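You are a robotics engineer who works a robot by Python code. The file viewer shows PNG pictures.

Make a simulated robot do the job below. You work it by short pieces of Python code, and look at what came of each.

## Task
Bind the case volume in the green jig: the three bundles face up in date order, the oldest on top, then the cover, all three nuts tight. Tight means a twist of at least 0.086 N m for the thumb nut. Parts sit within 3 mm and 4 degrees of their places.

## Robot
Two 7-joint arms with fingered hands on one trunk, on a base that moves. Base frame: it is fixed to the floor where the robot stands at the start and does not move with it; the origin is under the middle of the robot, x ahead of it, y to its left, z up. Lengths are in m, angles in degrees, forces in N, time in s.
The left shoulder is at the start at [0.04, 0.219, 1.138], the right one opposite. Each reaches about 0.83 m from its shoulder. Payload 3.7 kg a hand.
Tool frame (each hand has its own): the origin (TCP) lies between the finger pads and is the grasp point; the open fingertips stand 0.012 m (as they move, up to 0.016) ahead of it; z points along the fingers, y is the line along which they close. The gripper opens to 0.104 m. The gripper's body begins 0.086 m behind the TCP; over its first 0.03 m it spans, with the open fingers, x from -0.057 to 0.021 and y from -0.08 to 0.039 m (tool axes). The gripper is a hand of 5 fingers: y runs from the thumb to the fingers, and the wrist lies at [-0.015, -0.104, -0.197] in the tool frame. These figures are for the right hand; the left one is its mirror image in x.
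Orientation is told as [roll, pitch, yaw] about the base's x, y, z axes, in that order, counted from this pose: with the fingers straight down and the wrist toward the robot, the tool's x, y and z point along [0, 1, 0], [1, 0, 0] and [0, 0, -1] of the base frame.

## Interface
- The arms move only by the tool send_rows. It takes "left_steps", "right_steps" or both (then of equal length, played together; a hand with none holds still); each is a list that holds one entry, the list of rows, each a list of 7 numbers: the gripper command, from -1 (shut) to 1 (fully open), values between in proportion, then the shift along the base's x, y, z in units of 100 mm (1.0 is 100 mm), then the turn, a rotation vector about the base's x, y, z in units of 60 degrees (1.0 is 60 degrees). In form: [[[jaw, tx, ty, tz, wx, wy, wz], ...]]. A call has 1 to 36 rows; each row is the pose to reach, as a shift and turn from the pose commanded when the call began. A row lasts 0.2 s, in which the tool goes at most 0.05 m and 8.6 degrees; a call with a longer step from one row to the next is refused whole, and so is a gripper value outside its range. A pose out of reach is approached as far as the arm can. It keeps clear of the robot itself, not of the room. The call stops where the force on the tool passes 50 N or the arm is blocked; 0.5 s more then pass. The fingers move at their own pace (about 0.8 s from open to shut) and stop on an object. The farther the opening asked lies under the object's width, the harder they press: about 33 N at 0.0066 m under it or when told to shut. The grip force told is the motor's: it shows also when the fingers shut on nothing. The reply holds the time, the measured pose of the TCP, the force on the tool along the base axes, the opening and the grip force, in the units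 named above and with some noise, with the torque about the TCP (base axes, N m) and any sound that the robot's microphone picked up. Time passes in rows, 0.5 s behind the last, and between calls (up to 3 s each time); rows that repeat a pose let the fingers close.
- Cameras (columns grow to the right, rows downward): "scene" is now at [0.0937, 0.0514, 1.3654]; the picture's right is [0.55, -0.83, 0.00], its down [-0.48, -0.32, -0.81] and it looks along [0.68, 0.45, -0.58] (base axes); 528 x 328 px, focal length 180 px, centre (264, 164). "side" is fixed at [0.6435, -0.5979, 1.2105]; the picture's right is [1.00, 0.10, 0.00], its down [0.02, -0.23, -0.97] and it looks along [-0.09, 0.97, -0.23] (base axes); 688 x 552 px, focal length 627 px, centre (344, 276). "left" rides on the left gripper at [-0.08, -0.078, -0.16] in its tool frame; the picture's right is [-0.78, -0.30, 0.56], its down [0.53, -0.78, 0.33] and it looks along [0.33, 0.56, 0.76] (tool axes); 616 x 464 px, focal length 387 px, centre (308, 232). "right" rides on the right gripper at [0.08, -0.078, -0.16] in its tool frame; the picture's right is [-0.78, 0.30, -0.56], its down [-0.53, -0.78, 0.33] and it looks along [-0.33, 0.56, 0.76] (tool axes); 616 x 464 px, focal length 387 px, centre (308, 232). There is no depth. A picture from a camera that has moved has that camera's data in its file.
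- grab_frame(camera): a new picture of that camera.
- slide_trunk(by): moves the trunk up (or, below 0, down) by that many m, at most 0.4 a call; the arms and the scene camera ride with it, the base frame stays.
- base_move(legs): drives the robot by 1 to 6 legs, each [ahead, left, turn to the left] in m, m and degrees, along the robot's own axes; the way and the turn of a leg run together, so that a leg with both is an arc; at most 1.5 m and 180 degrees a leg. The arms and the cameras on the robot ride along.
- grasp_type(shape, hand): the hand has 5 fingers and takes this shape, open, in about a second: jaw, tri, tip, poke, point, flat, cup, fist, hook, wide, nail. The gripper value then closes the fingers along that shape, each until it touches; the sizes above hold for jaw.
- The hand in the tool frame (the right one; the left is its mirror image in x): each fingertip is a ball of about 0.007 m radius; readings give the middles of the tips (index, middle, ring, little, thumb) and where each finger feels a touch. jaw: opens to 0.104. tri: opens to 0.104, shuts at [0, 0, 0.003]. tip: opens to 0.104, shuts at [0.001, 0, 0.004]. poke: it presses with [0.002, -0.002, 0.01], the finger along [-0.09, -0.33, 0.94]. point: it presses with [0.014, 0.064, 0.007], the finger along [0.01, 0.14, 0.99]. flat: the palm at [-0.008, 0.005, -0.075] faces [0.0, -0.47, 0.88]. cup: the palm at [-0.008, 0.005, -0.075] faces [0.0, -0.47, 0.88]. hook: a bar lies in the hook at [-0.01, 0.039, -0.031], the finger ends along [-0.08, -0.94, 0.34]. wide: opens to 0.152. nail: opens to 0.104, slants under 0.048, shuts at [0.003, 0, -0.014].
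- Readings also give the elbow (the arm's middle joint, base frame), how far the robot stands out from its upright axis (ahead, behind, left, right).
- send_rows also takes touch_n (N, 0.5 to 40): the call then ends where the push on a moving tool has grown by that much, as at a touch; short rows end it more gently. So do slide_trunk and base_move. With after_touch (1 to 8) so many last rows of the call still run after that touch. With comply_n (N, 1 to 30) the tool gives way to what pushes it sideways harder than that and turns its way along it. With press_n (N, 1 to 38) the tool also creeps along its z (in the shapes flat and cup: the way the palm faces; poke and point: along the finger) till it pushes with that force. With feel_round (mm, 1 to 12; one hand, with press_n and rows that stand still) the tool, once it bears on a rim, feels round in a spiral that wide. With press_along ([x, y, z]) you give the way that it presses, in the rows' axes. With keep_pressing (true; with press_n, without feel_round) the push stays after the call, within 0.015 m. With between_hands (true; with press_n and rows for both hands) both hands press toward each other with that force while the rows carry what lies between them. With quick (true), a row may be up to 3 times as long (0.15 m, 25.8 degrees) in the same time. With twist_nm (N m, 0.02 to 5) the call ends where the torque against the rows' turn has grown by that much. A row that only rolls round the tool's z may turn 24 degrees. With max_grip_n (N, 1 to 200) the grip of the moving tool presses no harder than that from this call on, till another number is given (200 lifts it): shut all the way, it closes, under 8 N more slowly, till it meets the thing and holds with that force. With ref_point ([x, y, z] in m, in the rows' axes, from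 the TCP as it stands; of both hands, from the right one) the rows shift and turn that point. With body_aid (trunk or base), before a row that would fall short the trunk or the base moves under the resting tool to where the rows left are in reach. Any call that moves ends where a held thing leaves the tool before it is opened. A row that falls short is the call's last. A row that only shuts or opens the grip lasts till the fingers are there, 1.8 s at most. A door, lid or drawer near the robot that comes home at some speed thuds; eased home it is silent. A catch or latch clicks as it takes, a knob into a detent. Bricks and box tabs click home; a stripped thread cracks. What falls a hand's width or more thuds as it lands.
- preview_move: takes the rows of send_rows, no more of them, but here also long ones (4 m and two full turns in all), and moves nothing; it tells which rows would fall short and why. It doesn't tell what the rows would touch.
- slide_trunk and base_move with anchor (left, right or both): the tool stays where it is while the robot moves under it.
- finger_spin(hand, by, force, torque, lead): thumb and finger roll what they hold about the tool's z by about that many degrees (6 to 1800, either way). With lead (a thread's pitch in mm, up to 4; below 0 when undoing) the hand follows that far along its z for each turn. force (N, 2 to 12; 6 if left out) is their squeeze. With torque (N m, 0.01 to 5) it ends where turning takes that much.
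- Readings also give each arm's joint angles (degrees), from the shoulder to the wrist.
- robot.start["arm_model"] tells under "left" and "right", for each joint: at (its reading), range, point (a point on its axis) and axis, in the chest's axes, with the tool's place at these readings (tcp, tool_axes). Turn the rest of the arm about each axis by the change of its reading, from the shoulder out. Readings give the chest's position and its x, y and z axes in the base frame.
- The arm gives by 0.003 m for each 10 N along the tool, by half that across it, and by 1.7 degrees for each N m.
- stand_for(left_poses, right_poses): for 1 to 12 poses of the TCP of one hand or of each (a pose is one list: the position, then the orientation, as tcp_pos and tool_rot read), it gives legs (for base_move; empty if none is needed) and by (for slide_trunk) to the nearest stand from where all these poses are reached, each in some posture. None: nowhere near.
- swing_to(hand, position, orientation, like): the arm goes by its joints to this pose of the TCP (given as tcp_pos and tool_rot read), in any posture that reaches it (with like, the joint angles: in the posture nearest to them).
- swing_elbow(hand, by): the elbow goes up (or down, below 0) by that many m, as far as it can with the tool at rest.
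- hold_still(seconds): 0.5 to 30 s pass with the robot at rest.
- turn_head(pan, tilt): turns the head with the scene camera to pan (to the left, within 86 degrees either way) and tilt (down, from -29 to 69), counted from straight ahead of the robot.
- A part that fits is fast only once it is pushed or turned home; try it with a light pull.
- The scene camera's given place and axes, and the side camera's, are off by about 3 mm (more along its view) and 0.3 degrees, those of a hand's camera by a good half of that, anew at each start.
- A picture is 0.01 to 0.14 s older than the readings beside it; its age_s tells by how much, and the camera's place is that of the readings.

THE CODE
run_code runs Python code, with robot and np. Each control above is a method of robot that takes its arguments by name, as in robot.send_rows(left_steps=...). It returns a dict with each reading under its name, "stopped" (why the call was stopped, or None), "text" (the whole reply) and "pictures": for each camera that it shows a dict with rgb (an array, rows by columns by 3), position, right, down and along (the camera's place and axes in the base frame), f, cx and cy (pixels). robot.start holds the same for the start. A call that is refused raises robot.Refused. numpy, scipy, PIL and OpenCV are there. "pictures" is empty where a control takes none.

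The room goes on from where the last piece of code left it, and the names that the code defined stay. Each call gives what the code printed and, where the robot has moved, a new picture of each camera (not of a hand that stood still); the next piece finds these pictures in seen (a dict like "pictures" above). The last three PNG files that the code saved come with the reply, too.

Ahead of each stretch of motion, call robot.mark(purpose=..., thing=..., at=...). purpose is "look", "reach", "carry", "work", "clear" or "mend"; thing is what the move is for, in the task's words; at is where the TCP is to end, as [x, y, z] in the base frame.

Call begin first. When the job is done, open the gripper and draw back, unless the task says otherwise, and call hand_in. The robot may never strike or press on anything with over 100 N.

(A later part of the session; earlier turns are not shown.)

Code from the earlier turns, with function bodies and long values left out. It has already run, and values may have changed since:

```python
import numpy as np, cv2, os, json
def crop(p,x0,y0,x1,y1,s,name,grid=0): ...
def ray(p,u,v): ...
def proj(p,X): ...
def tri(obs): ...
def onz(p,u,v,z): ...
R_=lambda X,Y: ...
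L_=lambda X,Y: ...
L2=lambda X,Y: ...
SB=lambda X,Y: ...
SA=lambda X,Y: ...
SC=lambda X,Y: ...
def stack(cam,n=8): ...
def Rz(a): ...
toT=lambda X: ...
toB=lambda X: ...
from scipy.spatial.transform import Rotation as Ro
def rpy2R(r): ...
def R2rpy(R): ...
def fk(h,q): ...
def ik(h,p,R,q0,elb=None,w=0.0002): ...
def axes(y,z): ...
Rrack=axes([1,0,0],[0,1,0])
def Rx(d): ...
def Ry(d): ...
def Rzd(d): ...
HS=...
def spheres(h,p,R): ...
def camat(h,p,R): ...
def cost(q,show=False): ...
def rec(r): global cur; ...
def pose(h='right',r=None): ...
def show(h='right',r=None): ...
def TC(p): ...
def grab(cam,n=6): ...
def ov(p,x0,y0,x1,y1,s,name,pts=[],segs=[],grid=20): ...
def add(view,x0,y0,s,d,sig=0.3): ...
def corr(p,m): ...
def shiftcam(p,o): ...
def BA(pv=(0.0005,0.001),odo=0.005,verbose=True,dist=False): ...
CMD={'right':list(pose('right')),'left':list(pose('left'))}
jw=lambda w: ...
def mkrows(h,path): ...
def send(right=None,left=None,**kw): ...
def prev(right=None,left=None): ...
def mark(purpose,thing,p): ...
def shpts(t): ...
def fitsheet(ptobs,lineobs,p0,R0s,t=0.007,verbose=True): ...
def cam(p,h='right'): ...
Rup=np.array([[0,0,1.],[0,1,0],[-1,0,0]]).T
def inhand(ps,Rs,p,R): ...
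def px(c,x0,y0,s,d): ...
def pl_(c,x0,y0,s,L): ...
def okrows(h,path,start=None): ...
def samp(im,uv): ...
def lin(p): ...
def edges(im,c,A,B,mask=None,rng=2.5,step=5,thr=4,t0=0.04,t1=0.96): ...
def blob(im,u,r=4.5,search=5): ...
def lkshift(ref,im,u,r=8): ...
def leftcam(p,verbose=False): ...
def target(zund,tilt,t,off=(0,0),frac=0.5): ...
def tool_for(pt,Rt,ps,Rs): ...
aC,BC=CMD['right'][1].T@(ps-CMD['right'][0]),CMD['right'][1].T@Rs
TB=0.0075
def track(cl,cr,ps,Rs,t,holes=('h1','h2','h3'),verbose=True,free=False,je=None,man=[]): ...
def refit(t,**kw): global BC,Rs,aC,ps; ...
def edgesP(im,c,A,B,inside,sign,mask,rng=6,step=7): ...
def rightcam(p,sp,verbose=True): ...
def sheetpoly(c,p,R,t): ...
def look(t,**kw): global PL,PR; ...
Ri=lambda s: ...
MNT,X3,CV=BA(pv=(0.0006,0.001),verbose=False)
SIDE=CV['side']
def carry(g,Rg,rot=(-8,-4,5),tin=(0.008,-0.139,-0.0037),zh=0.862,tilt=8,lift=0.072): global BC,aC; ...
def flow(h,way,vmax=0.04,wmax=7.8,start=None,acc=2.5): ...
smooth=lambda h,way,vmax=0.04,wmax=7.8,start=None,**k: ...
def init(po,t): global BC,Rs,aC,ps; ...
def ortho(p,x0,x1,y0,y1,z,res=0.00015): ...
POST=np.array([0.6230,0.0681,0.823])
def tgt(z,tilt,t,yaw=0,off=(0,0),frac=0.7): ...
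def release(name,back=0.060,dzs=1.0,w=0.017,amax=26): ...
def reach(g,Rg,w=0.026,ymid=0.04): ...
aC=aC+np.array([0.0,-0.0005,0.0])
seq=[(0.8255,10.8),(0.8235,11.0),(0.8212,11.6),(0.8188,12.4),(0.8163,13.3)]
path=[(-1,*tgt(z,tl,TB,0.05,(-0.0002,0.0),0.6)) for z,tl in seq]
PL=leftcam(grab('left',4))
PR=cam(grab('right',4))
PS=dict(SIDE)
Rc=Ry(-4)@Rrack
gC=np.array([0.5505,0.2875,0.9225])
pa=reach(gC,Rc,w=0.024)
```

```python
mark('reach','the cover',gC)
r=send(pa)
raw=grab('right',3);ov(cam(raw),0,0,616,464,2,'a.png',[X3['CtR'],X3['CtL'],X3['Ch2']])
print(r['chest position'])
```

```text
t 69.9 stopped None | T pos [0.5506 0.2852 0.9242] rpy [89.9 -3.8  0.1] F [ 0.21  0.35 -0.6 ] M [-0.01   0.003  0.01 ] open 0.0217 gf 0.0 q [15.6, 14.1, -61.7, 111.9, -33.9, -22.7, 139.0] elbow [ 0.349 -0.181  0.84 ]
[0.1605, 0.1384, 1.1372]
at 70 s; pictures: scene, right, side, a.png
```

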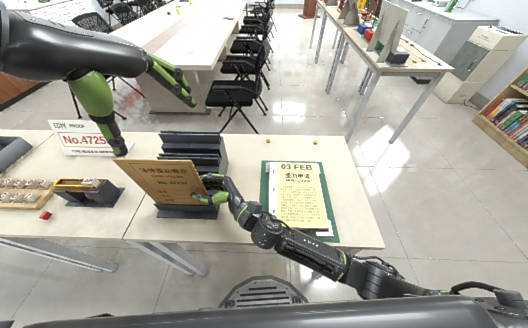

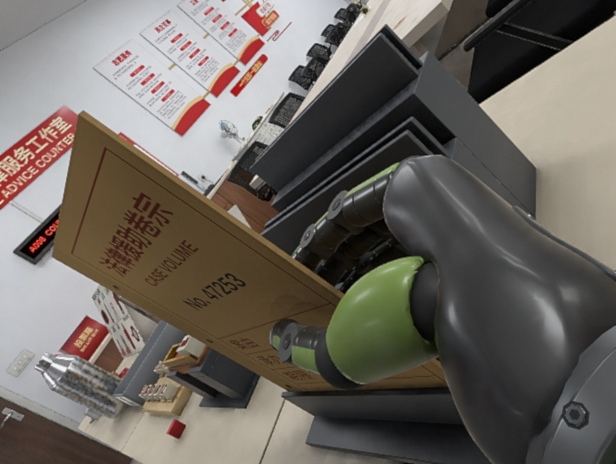

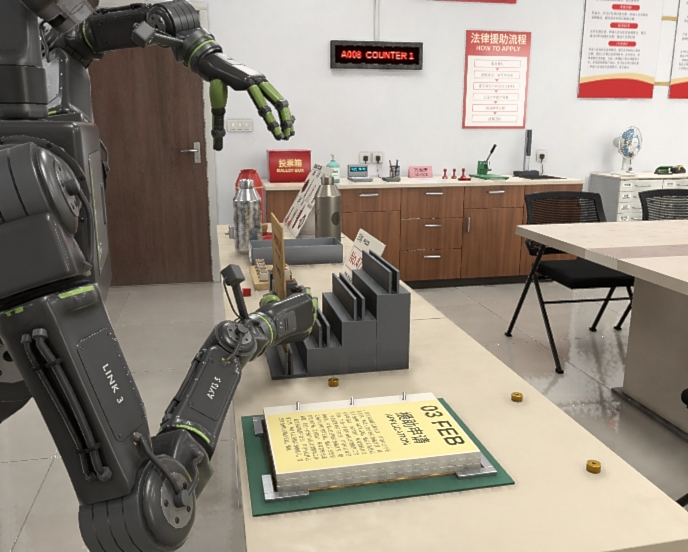

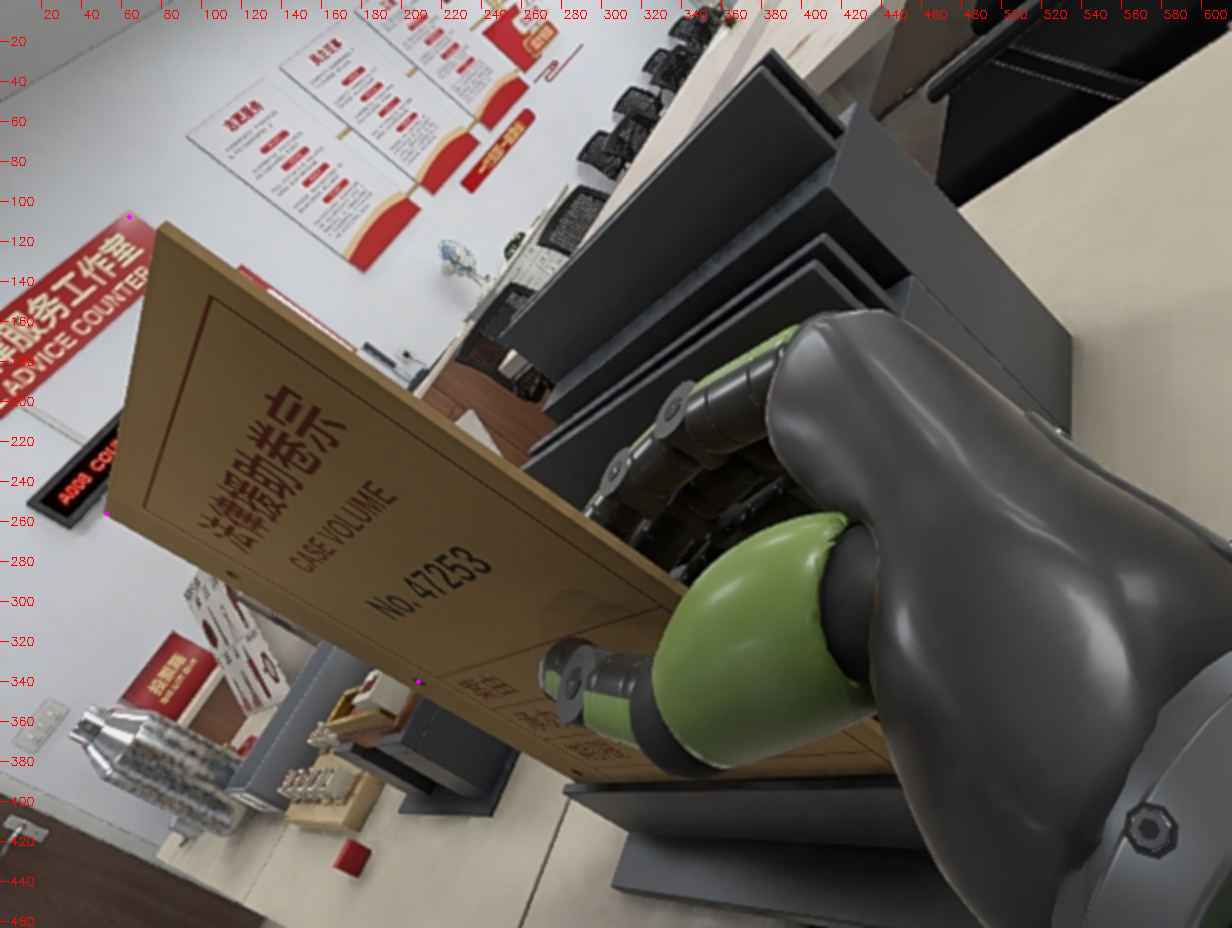

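```python
c=cam(raw)
for t in(0.002,0.003):
    ps,Rs=fitsheet(px(c,0,0,2,dict(tR=(156,229),tRb=(165,221),tL=(107,513),h1=(233,575),h2=(421,683),h3=(575,774))),pl_(c,0,0,2,[('tRb','bRb',688,589)]),np.array([0.548,0.427,0.918]),Rup,t=t)
    print(ps,Ro.from_matrix(Rs@Rup.T).as_rotvec(degrees=True))
r=send([(-1,gC,Rc)]);print(r['right_fingertips'],r.get('right_touch'))
crop(grab('right',3),40,90,360,420,3,'a.png',20)
```

```text
res [ 0.6 -0.8 -0.3  0.1 -0.3  0.5  1.4  0.2 -0.9 -0.4  0.6 -0.3 -1.7] sd mm [0.19 0.7  0.14] deg [0.12 0.1  0.14]
[0.5486 0.4301 0.9166] [-0.5332 -0.8266  0.2139]
res [-0.3  0.1  0.7 -0.6 -0.2  0.5  1.3  0.3 -1.  -0.4  0.4 -0.3 -0.9] sd mm [0.18 0.61 0.13] deg [0.11 0.09 0.12]
[0.5487 0.4303 0.9166] [-0.5537 -0.8061  0.0802]
t 71.4 stopped None | T pos [0.5511 0.2863 0.9235] rpy [89.9 -4.1 -0. ] F [2.43 0.4  0.3 ] M [ 0.    -0.168 -0.05 ] open 0.0 gf 32.8 q [15.5, 14.0, -61.6, 111.7, -34.2, -22.6, 138.9] elbow [ 0.349 -0.181  0.84 ]
[[0.0064, 0.0055, 0.0037], [-0.0102, 0.0059, 0.0038], [-0.0272, 0.005, 0.0003], [-0.0426, 0.0037, -0.0134], [0.0009, -0.0052, 0.0023]] [[0.0062, 0.0019, 0.004], [-0.0101, 0.0009, 0.0036], [-0.0268, 0.0, -0.0001], [-0.0418, -0.0012, -0.0127], [0.0008, -0.0009, 0.0019]]
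at 71 s; pictures: scene, right, side, a.png
```

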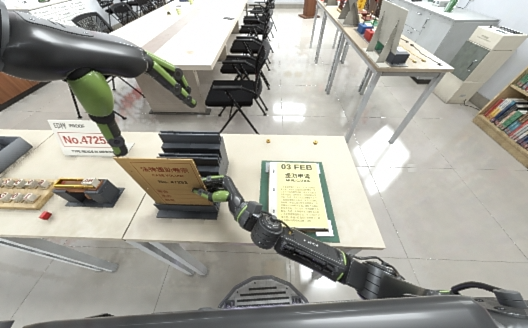

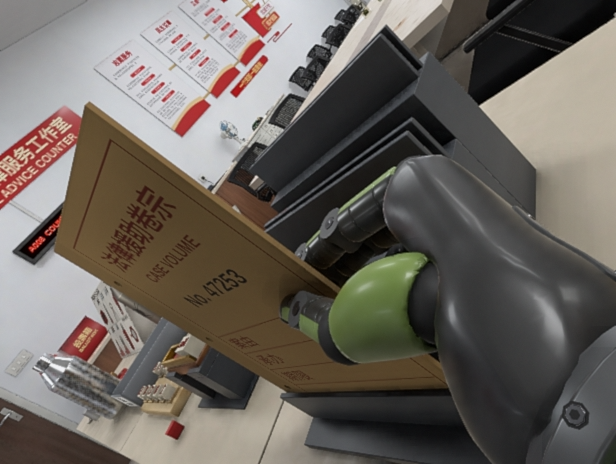

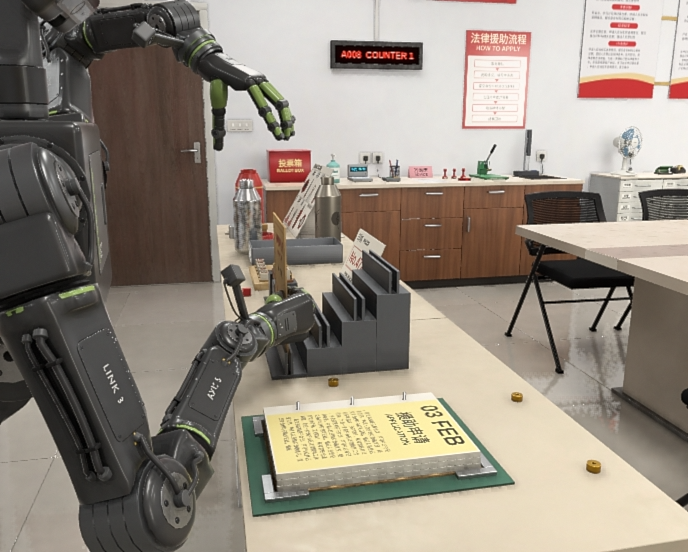

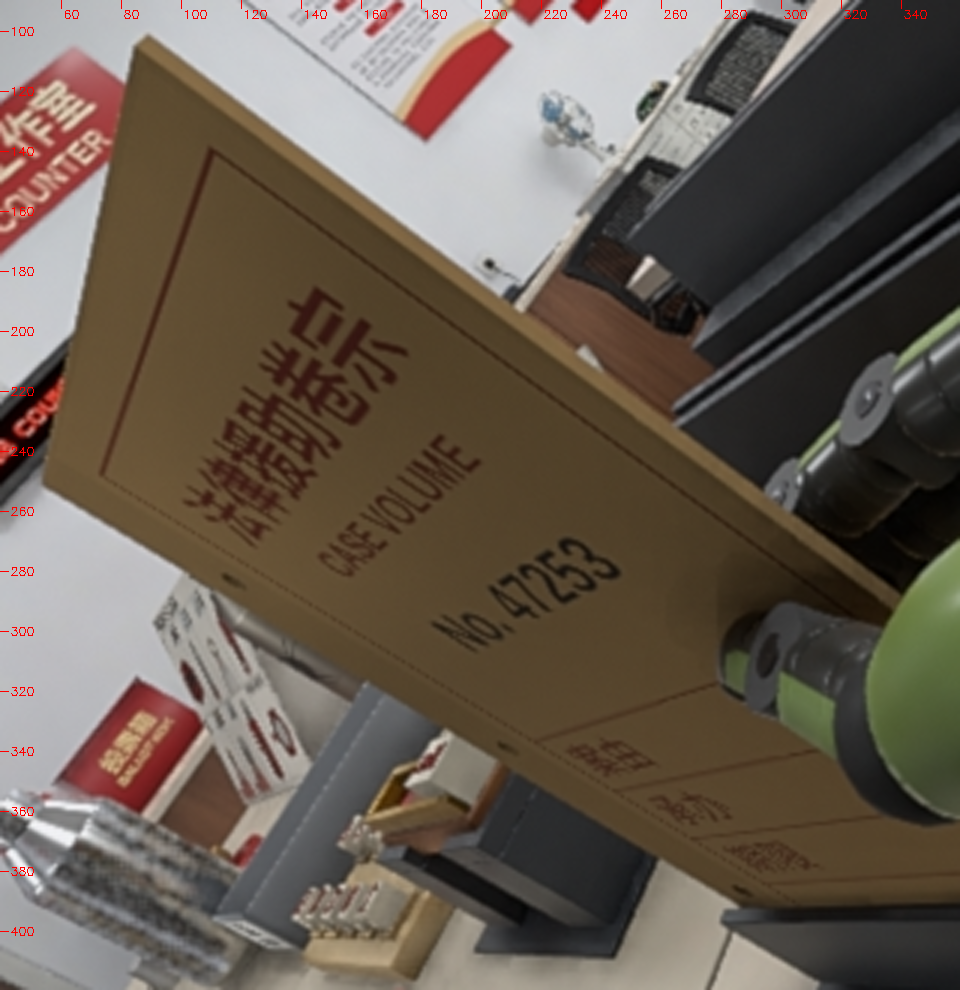

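```python
TCv=0.0028
pa,hov=carry(gC,Ry(-6.5)@Rrack,rot=(-7,-3,6),tin=(0.006,-0.143,-0.0015),zh=0.858,tilt=13,lift=0.075);print(len(pa),hov)
D=shpts(TCv);B1=Ro.from_rotvec([-3,-6,7],degrees=True).as_matrix()@(Rrack.T@Rup);a1=-B1@np.array([0.006,-0.143,-0.0015])
print([round(min((p+R@(a1+B1@D[k]))[2] for k in('tL','bL','bR','tR')),3) for j,p,R in pa])
r=prev(pa)
mark('carry','the cover',hov)
r=send(pa);print(r['right_fingertips'],r.get('right_touch'))
PL=leftcam(grab('left',6));raw=grab('right',4)
crop(raw,0,0,480,464,2,'a.png',20);crop(PL,376,50,616,320,4,'b.png',20)
```

```text
22 [ 0.629  -0.0716  0.8887]
[np.float64(0.78), np.float64(0.801), np.float64(0.833), np.float64(0.847), np.float64(0.85), np.float64(0.851), np.float64(0.85), np.float64(0.849), np.float64(0.848), np.float64(0.845), np.float64(0.845), np.float64(0.846), np.float64(0.851), np.float64(0.856), np.float64(0.863), np.float64(0.87), np.float64(0.874), np.float64(0.874), np.float64(0.873), np.float64(0.871), np.float64(0.869), np.float64(0.862)]
every row is in reach
right fingertips at the last pose, as now bent (base frame): [[0.627, 0.122, 0.883], [0.612, 0.118, 0.881], [0.596, 0.111, 0.881], [0.585, 0.093, 0.882], [0.622, 0.12, 0.894]]
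t 76.8 stopped None | T pos [ 0.6287 -0.0734  0.8875] rpy [ 47.6  81.4 -44.5] F [-0.28 -0.23 -1.1 ] M [-0.06   0.008  0.01 ] open 0.0 gf 33.2 q [37.8, 72.5, -53.6, 109.4, 113.0, -51.2, 109.7] elbow [ 0.355 -0.42   1.06 ]
[[0.0064, 0.0069, 0.0045], [-0.0116, 0.0051, 0.0037], [-0.0271, 0.0022, -0.0016], [-0.0425, 0.0038, -0.013], [0.0009, -0.0052, 0.0023]] [[0.0057, 0.0043, 0.0035], [-0.0105, 0.0011, 0.0027], [-0.0265, -0.0031, -0.0004], None, [-0.0003, 0.0005, 0.0021]]
at 77 s; pictures: scene, right, side, a.png, b.png
```

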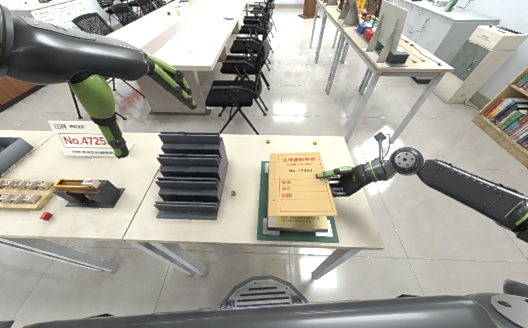

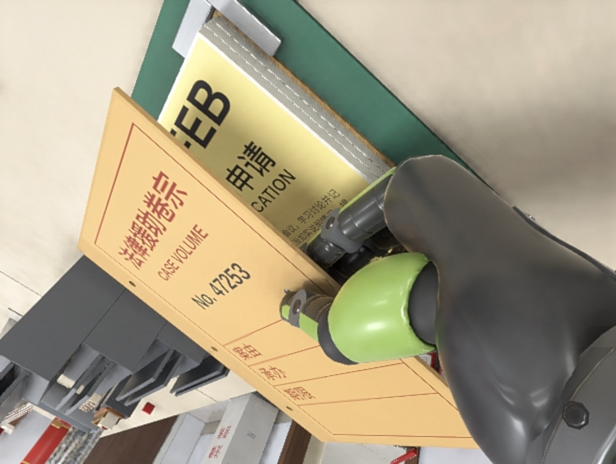

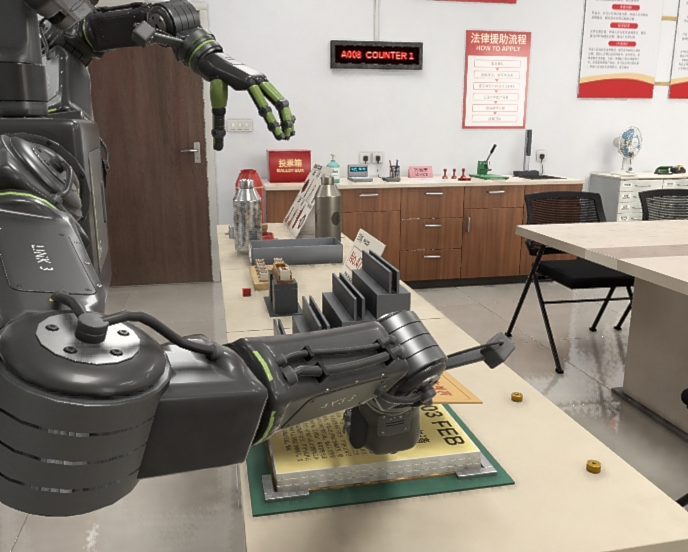

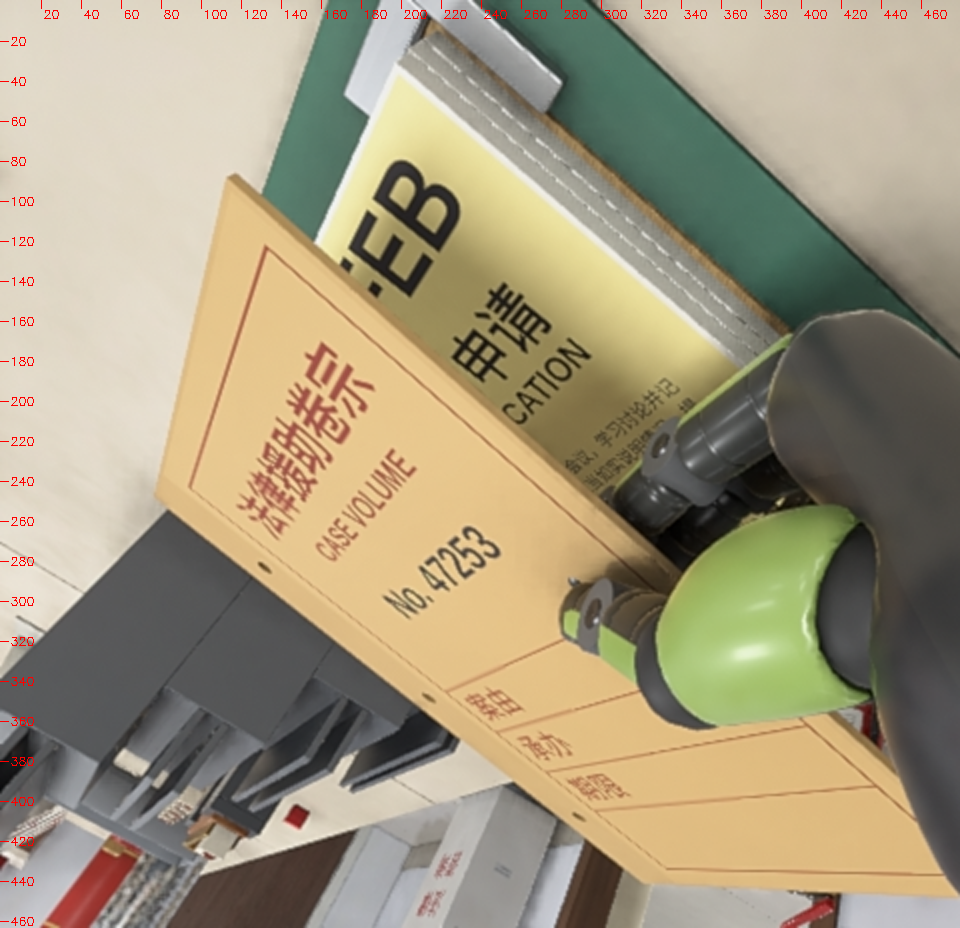

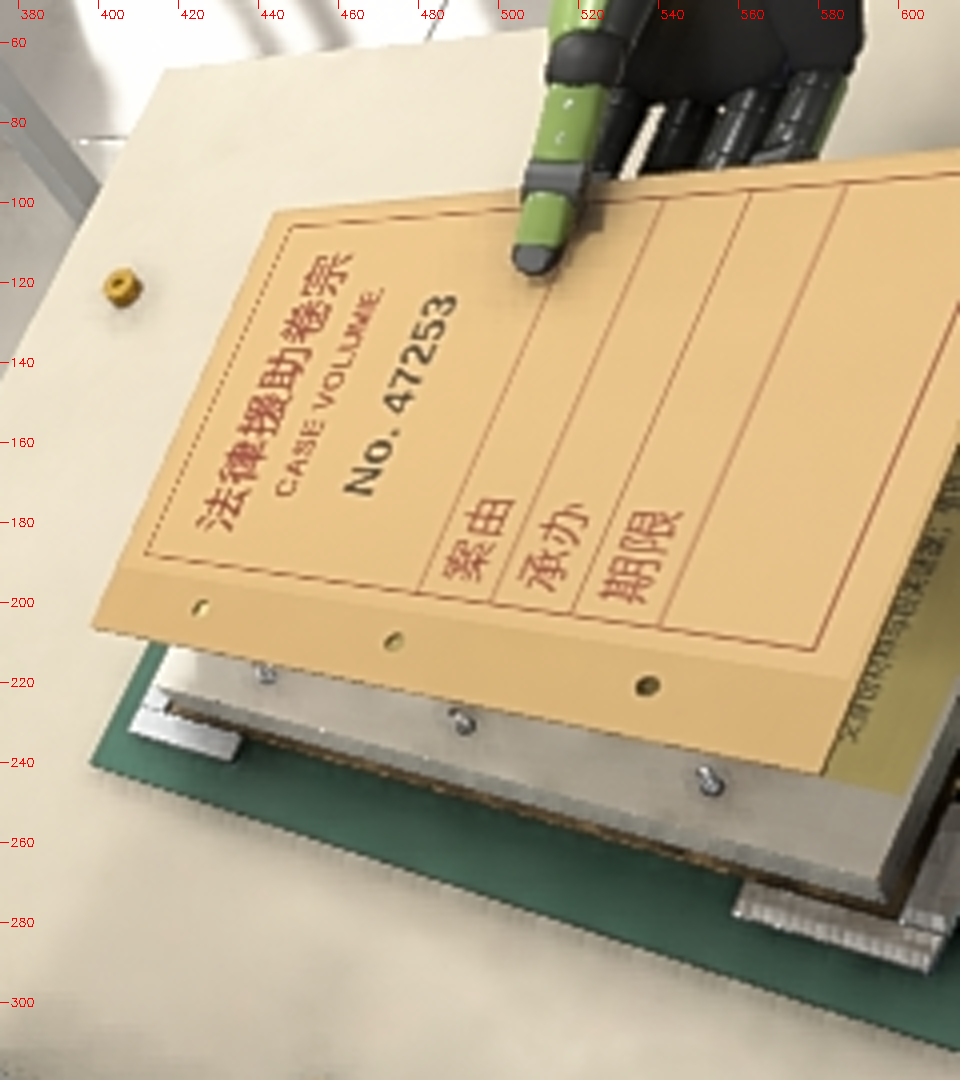

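```python
c=cam(raw)
init(px(PL,376,50,4,dict(h1=(201,608),h2=(394,641),h3=(648,686),tL=(92,626),bL=(821,773),tR=(275,212)))+px(c,0,0,2,dict(tR=(226,181),tRb=(235,174),tL=(155,496),bL=(646,884),h1=(264,568),h2=(428,698),h3=(579,818))),TCv)
PR=rightcam(raw,sheetpoly(c,ps,Rs,TCv));refit(TCv,je=[],free=True,holes=('h3',))
print(np.array([(Rs.T@(pose()[0]+pose()[1]@np.array(t)-ps)) for t in cur['right_fingertips']]))
for z,tl in[(0.8275,10),(0.824,10.5),(0.814,12.5),(0.814,13.5)]: q=tgt(z,tl,TCv);print(z,tl,q[0],q[1][2])
```

```text
res [-0.5  0.  -0.3  0.1 -0.6 -0.2 -1.3  0.1 -0.9 -0.1 -1.1 -0.9 -0.3 -0.4  0.5  0.3  0.2  0.4 -0.4 -0.1  1.1 -0.   1.3  0.3  0.7 -0.2] sd mm [0.09 0.14 0.1 ] deg [0.08 0.06 0.06]
before [2.03, 1.04, 1.83, 0.48, 0.96] after [0.42, 0.12, -0.45, -0.57, 0.01] moved [-1.51 -0.23 -0.73] [-0.03  0.09  0.01]
holes px [ 0.06 -0.01] edges {'lbLbR': (15, 0.2), 'ltLbL': (35, -0.17), 'ltRbR': (11, -0.02), 'ltRtL': (21, -0.09), 'rbLbR': (19, -0.06), 'rtLbL': (41, 0.02), 'rtRtL': (22, -0.08), 'rtRbbRb': (32, -0.0)}
cam shift [-0.32 -0.2  -0.43] [ 0.01 -0.04  0.02] dims [-1.66  0.75 -0.25]
sheet [0.6216 0.0682 0.8795] rot [-4.21  5.77  0.06]
hole centres minus post tips (mm): [[-2.0, -0.2, 47.1], [-1.6, -0.0, 55.2], [-1.2, 0.2, 63.2]]
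in hand [-0.0132 -0.0066  0.1395] [ 1.66 -2.9  11.97]
[[ 0.0146 -0.1378 -0.0073]
 [-0.0034 -0.1378 -0.0092]
 [-0.0194 -0.1423 -0.0095]
 [-0.0347 -0.153  -0.014 ]
 [ 0.0066 -0.1394  0.0034]]
0.8275 10 [ 0.6298 -0.0696  0.8542] [ 0.213  -0.9571 -0.1965]
0.824 10.5 [ 0.6298 -0.0693  0.8519] [ 0.2131 -0.9553 -0.2051]
0.814 12.5 [ 0.6298 -0.0683  0.8466] [ 0.2133 -0.9473 -0.239 ]
0.814 13.5 [ 0.6298 -0.0677  0.849 ] [ 0.2133 -0.9429 -0.2559]
at 77 s; pictures: a.png, b.png
```

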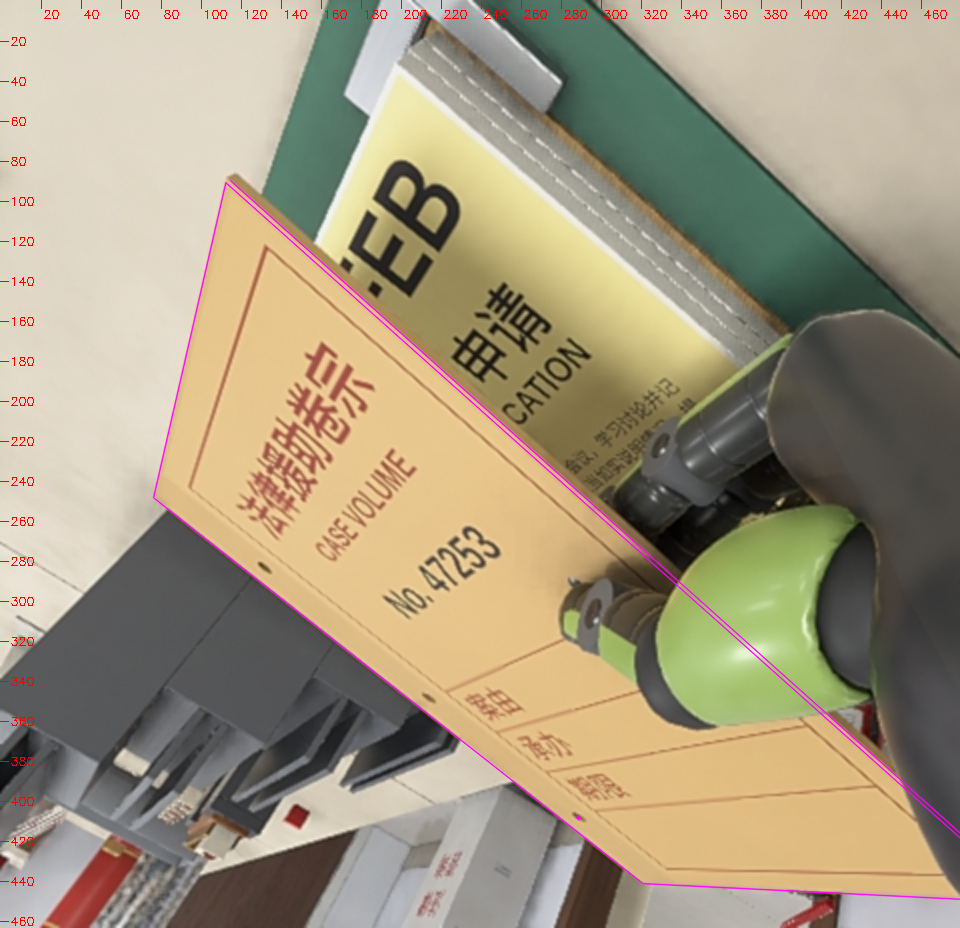

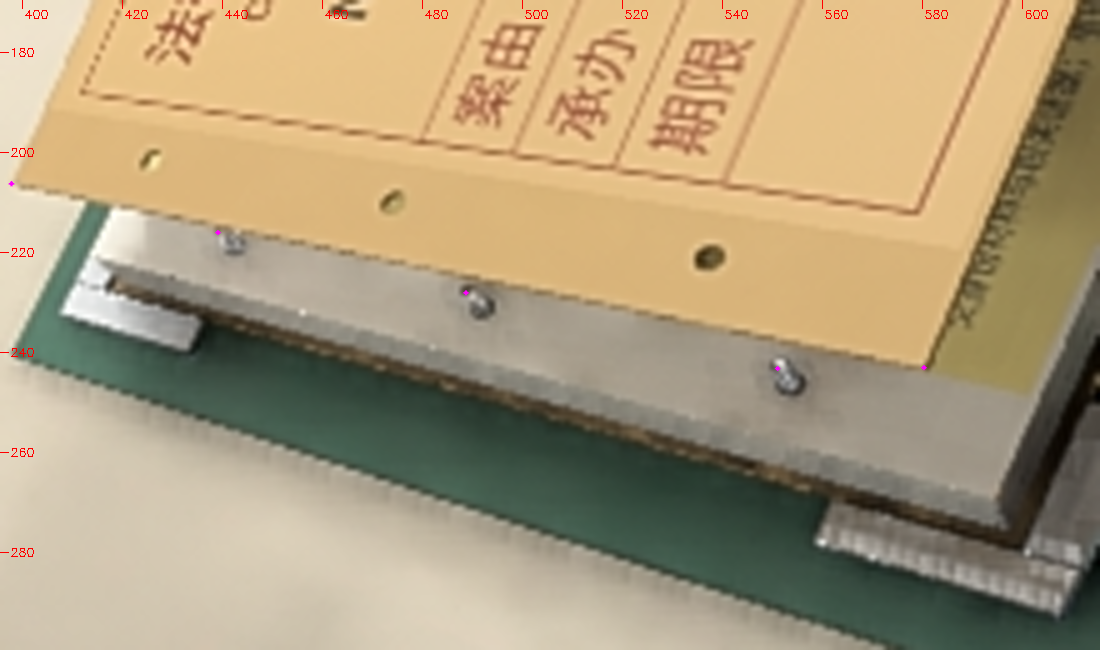

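```python
aC=aC-0.0005*BC[:,2]*-1
refit(TCv,je=[],holes=('h3',),man=[(1,'tRb',117.5,87.0)]*2)
p,R=tgt(0.828,11,TCv,0.1,(-0.0005,0));print(p)
mark('carry','the cover',p)
r=send(smooth('right',[(-1,p,R)],vmax=0.012,wmax=3))
look(TCv)
```

```text
holes px [ 0.04 -0.01] edges {'lbLbR': (15, 0.02), 'ltLbL': (35, -0.23), 'ltRbR': (11, 0.03), 'ltRtL': (21, -0.12), 'rbLbR': (19, -0.01), 'rtLbL': (42, 0.03), 'rtRtL': (22, -0.14), 'rtRbbRb': (30, -0.18)}
cam shift [-0.41 -0.45 -0.52] [ 0.01 -0.04  0.03] dims [-0.  0. -0.]
sheet [0.6216 0.0683 0.8794] rot [-4.12  5.82  0.17]
hole centres minus post tips (mm): [[-1.9, 0.0, 46.9], [-1.5, 0.1, 55.0], [-1.1, 0.1, 63.1]]
in hand [-0.0132 -0.0064  0.1396] [ 1.76 -2.99 12.01]
[ 0.6292 -0.0691  0.8575]
t 78.3 stopped None | T pos [ 0.6296 -0.0697  0.8577] rpy [ 45.3  72.4 -46.6] F [ 0.27  0.86 -1.4 ] M [-0.072 -0.062  0.02 ] open 0.0 gf 32.7 q [37.6, 71.6, -56.5, 112.0, 99.6, -46.9, 114.2] elbow [ 0.358 -0.418  1.054]
before [2.15, 1.95, 1.95, 1.58, 1.53] after [0.51, 0.36, -0.34, -0.56, -0.34] moved [-1.55 -1.36 -0.72] [-0.01  0.11 -0.01]
holes px [-0.02  0.   -0.17 -0.02  0.13  0.04] edges {'lbLbR': (10, 0.61), 'ltLbL': (35, 0.18), 'ltRbR': (6, -0.82), 'ltRtL': (18, 0.59), 'rbLbR': (3, 0.96), 'rtLbL': (41, 0.01), 'rtRtL': (13, 0.43), 'rtRbbRb': (12, -0.24)}
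cam shift [0.37 0.11 0.72] [0.01 0.03 0.  ] dims [ 0. -0.  0.]
sheet [0.6255 0.0672 0.8262] rot [-10.94  -1.26  -0.27]
hole centres minus post tips (mm): [[2.5, -1.4, 3.6], [2.6, -1.2, 1.8], [2.6, -1.0, 0.0]]
in hand [-0.0112 -0.0011  0.1395] [ 1.8  -2.49 10.82]
at 78 s; pictures: scene, right, side, a.png, b.png
```

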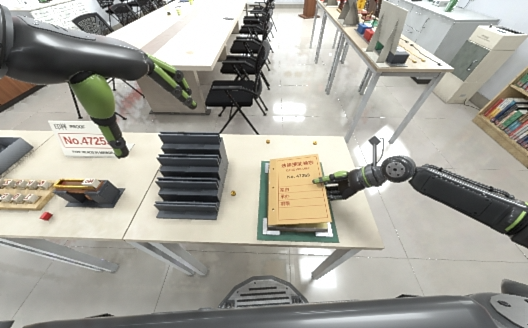

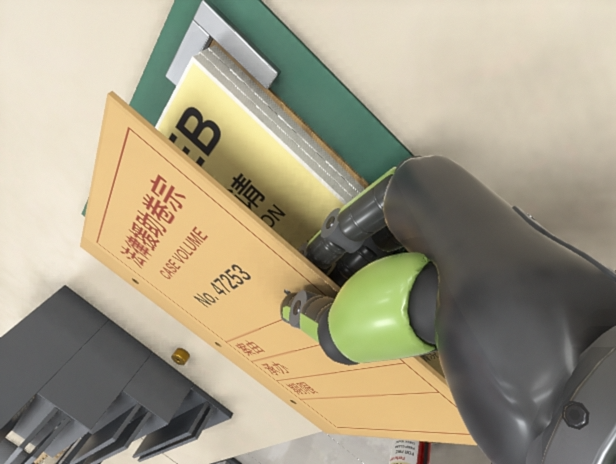

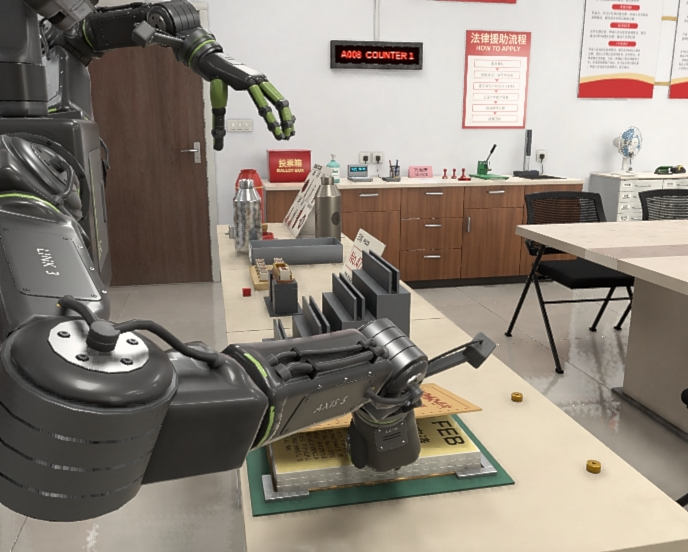

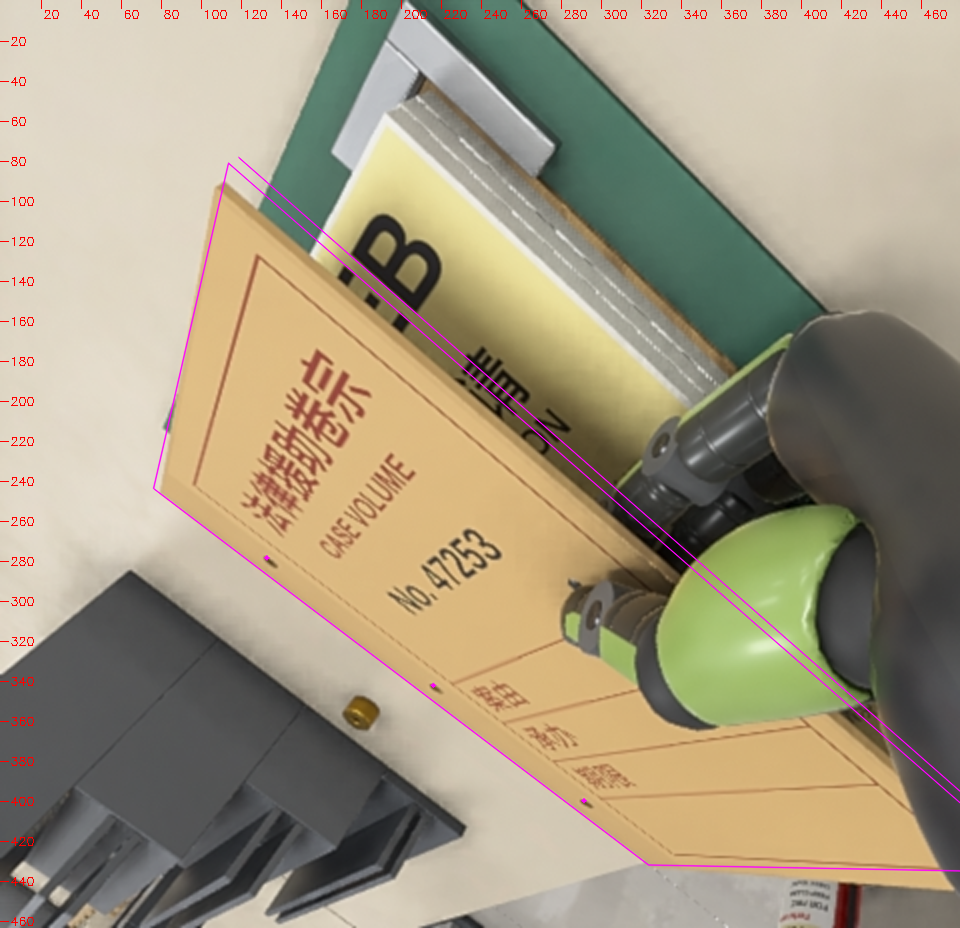

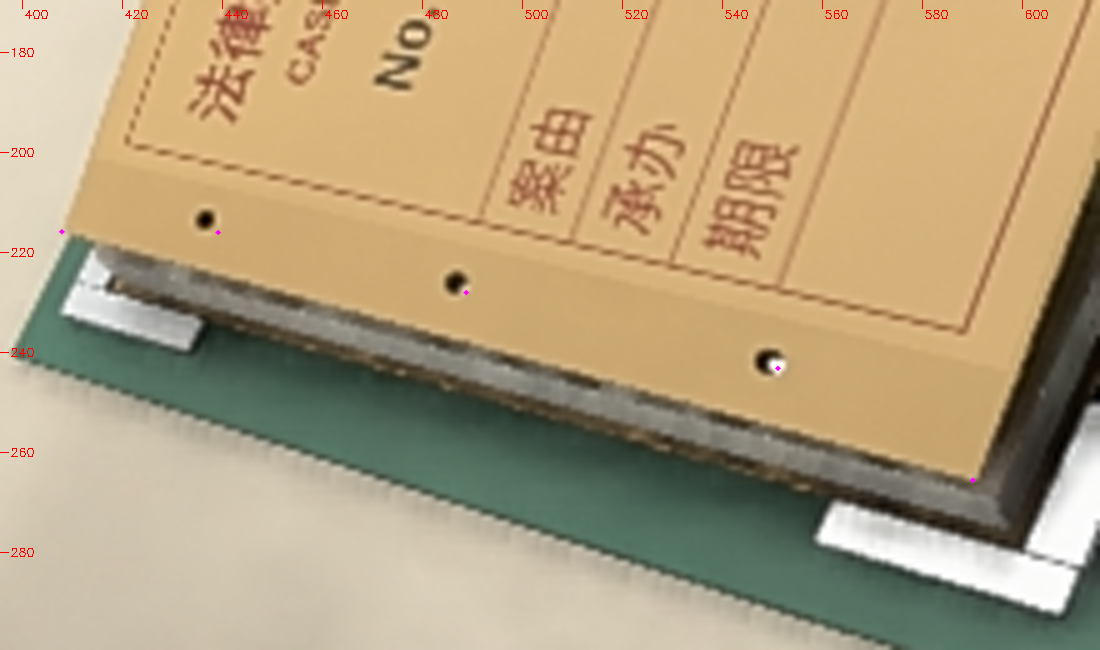

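```python
init(px(PL,396,170,5,dict(h1=(206,219),h2=(456,282),bL=(976,481),tL=(64,234)))+px(PR,0,0,2,dict(tR=(215,187),tRb=(222,181),tL=(160,490),bL=(650,865),h1=(271,562),h2=(437,689),h3=(587,803))),TCv)
refit(TCv,je=[],holes=('h1','h2'))
```

```text
res [ 0.5  0.3  0.5  0.3  0.6  0.6  0.3 -0.5 -1.1  0.1  0.8 -0.2 -0.5  0.1  0.5  0.4 -0.1 -0.6 -0.3 -0.5 -0.3  0.1] sd mm [0.09 0.19 0.14] deg [0.09 0.07 0.07]
holes px [0.01 0.02 0.04 0.07] edges {'lbLbR': (10, 0.22), 'ltLbL': (35, 0.09), 'ltRbR': (11, 0.15), 'ltRtL': (22, -0.11), 'rbLbR': (18, -0.08), 'rtLbL': (41, 0.02), 'rtRtL': (21, -0.06), 'rtRbbRb': (31, 0.01)}
cam shift [-0.4  -0.37 -0.85] [ 0.01 -0.04  0.02] dims [-0.  0. -0.]
sheet [0.6245 0.0677 0.8274] rot [-12.83  -1.31  -0.3 ]
hole centres minus post tips (mm): [[1.5, -1.0, 4.9], [1.6, -0.8, 3.1], [1.6, -0.5, 1.2]]
in hand [-0.0119 -0.0027  0.1396] [-0.09 -2.65 10.72]
at 78 s; pictures: a.png, b.png
```

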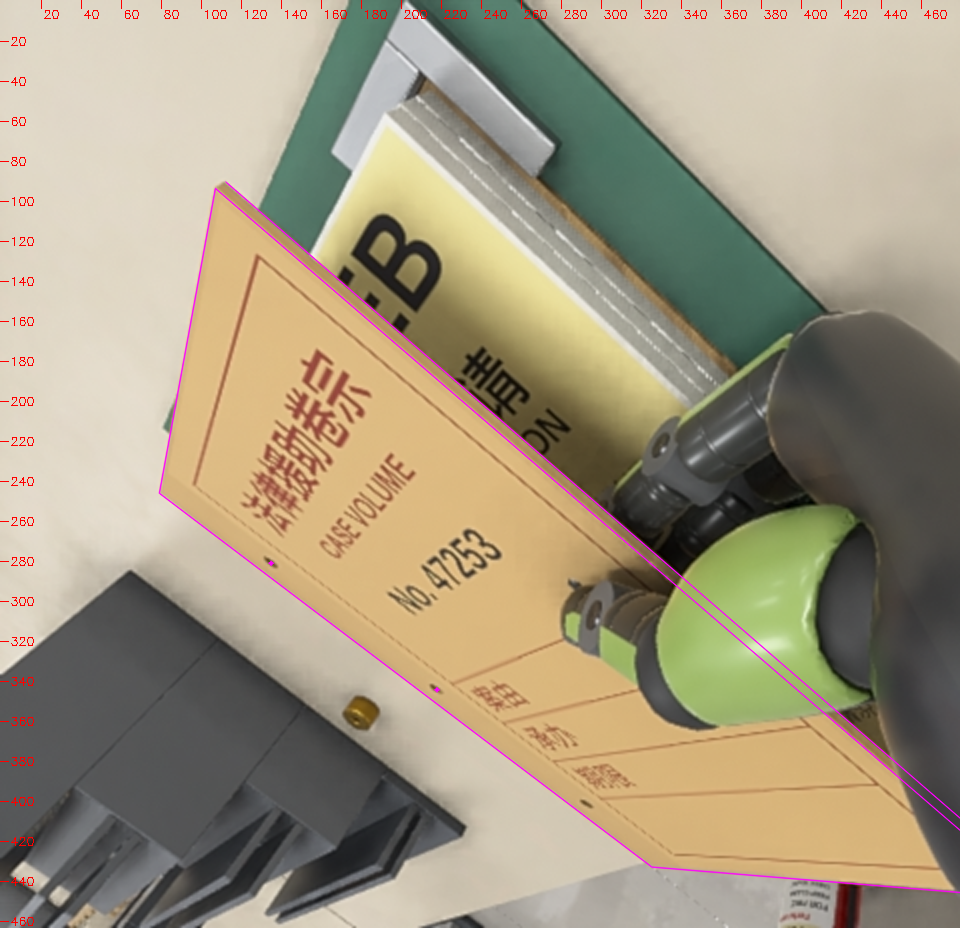

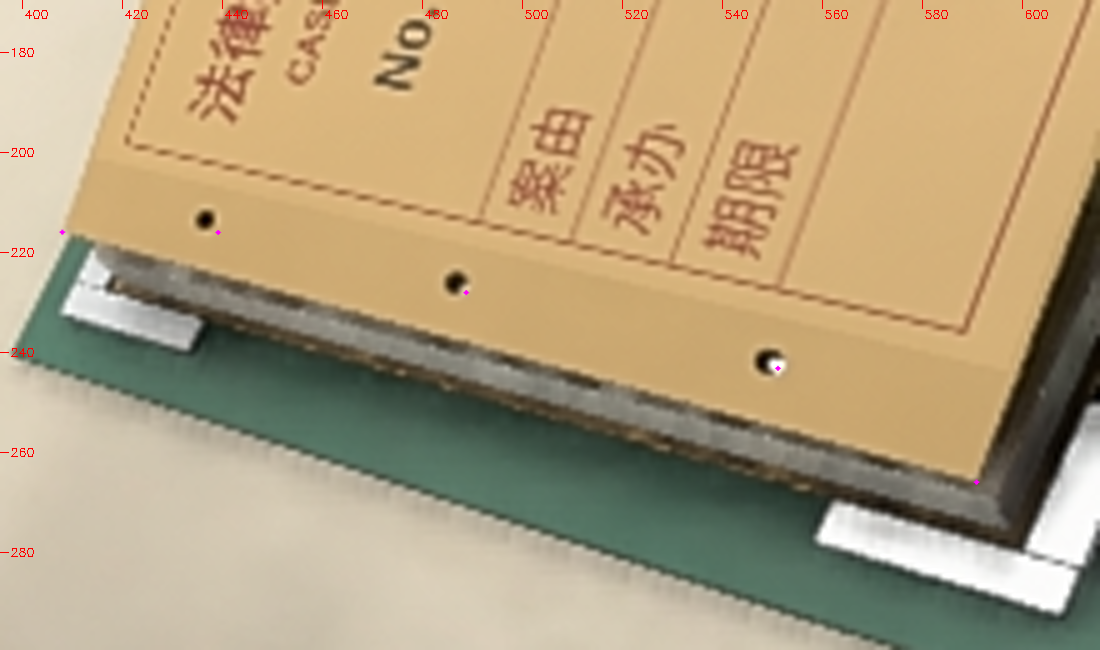

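```python
seq=[(0.8252,12.6),(0.8238,12.6),(0.8215,12.8),(0.819,13.3),(0.8165,14.0),(0.8148,14.5)]
path=[(-1,*tgt(z,tl,TCv,0.1,(-0.0003,0.0),0.6)) for z,tl in seq]
print([q[1] for q in path],CMD['right'][0])
r=send(path,touch_n=3)
look(TCv,holes=())
```

```text
[array([ 0.6287, -0.0684,  0.8573]), array([ 0.6287, -0.0684,  0.8559]), array([ 0.6287, -0.0683,  0.8541]), array([ 0.6287, -0.068 ,  0.8527]), array([ 0.6287, -0.0676,  0.8519]), array([ 0.6287, -0.0673,  0.8514])] [ 0.6292 -0.0691  0.8575]
t 80.0 stopped None | T pos [ 0.6288 -0.0678  0.8522] rpy [ 37.9  72.  -53.1] F [ 0.38  0.2  -0.8 ] M [-0.009 -0.029  0.   ] open 0.0 gf 33.2 q [38.6, 70.6, -57.1, 111.7, 97.6, -49.3, 116.3] elbow [ 0.36  -0.418  1.051]
before [1.97, 1.83, 1.64, 1.4, 1.4] after [0.57, 0.35, -0.44, -0.61, -0.28] moved [-1.17 -1.2  -0.52] [-0.01  0.1  -0.02]
holes px [] edges {'lbLbR': (8, -0.25), 'ltLbL': (35, -0.12), 'ltRbR': (10, 0.22), 'ltRtL': (21, 0.05), 'rbLbR': (19, -0.07), 'rtLbL': (41, 0.01), 'rtRtL': (21, -0.03), 'rtRbbRb': (31, 0.05)}
cam shift [-0.3  -0.54 -0.5 ] [ 0.01 -0.02  0.01] dims [-0.  0. -0.]
sheet [0.6218 0.068  0.8179] rot [-14.08  -0.31   0.02]
hole centres minus post tips (mm): [[-1.2, -0.3, -6.0], [-1.2, -0.4, -6.4], [-1.2, -0.5, -6.8]]
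in hand [-0.0127 -0.0031  0.139 ] [ 0.32 -2.49 10.45]
at 80 s; pictures: scene, right, side, a.png, b.png
```

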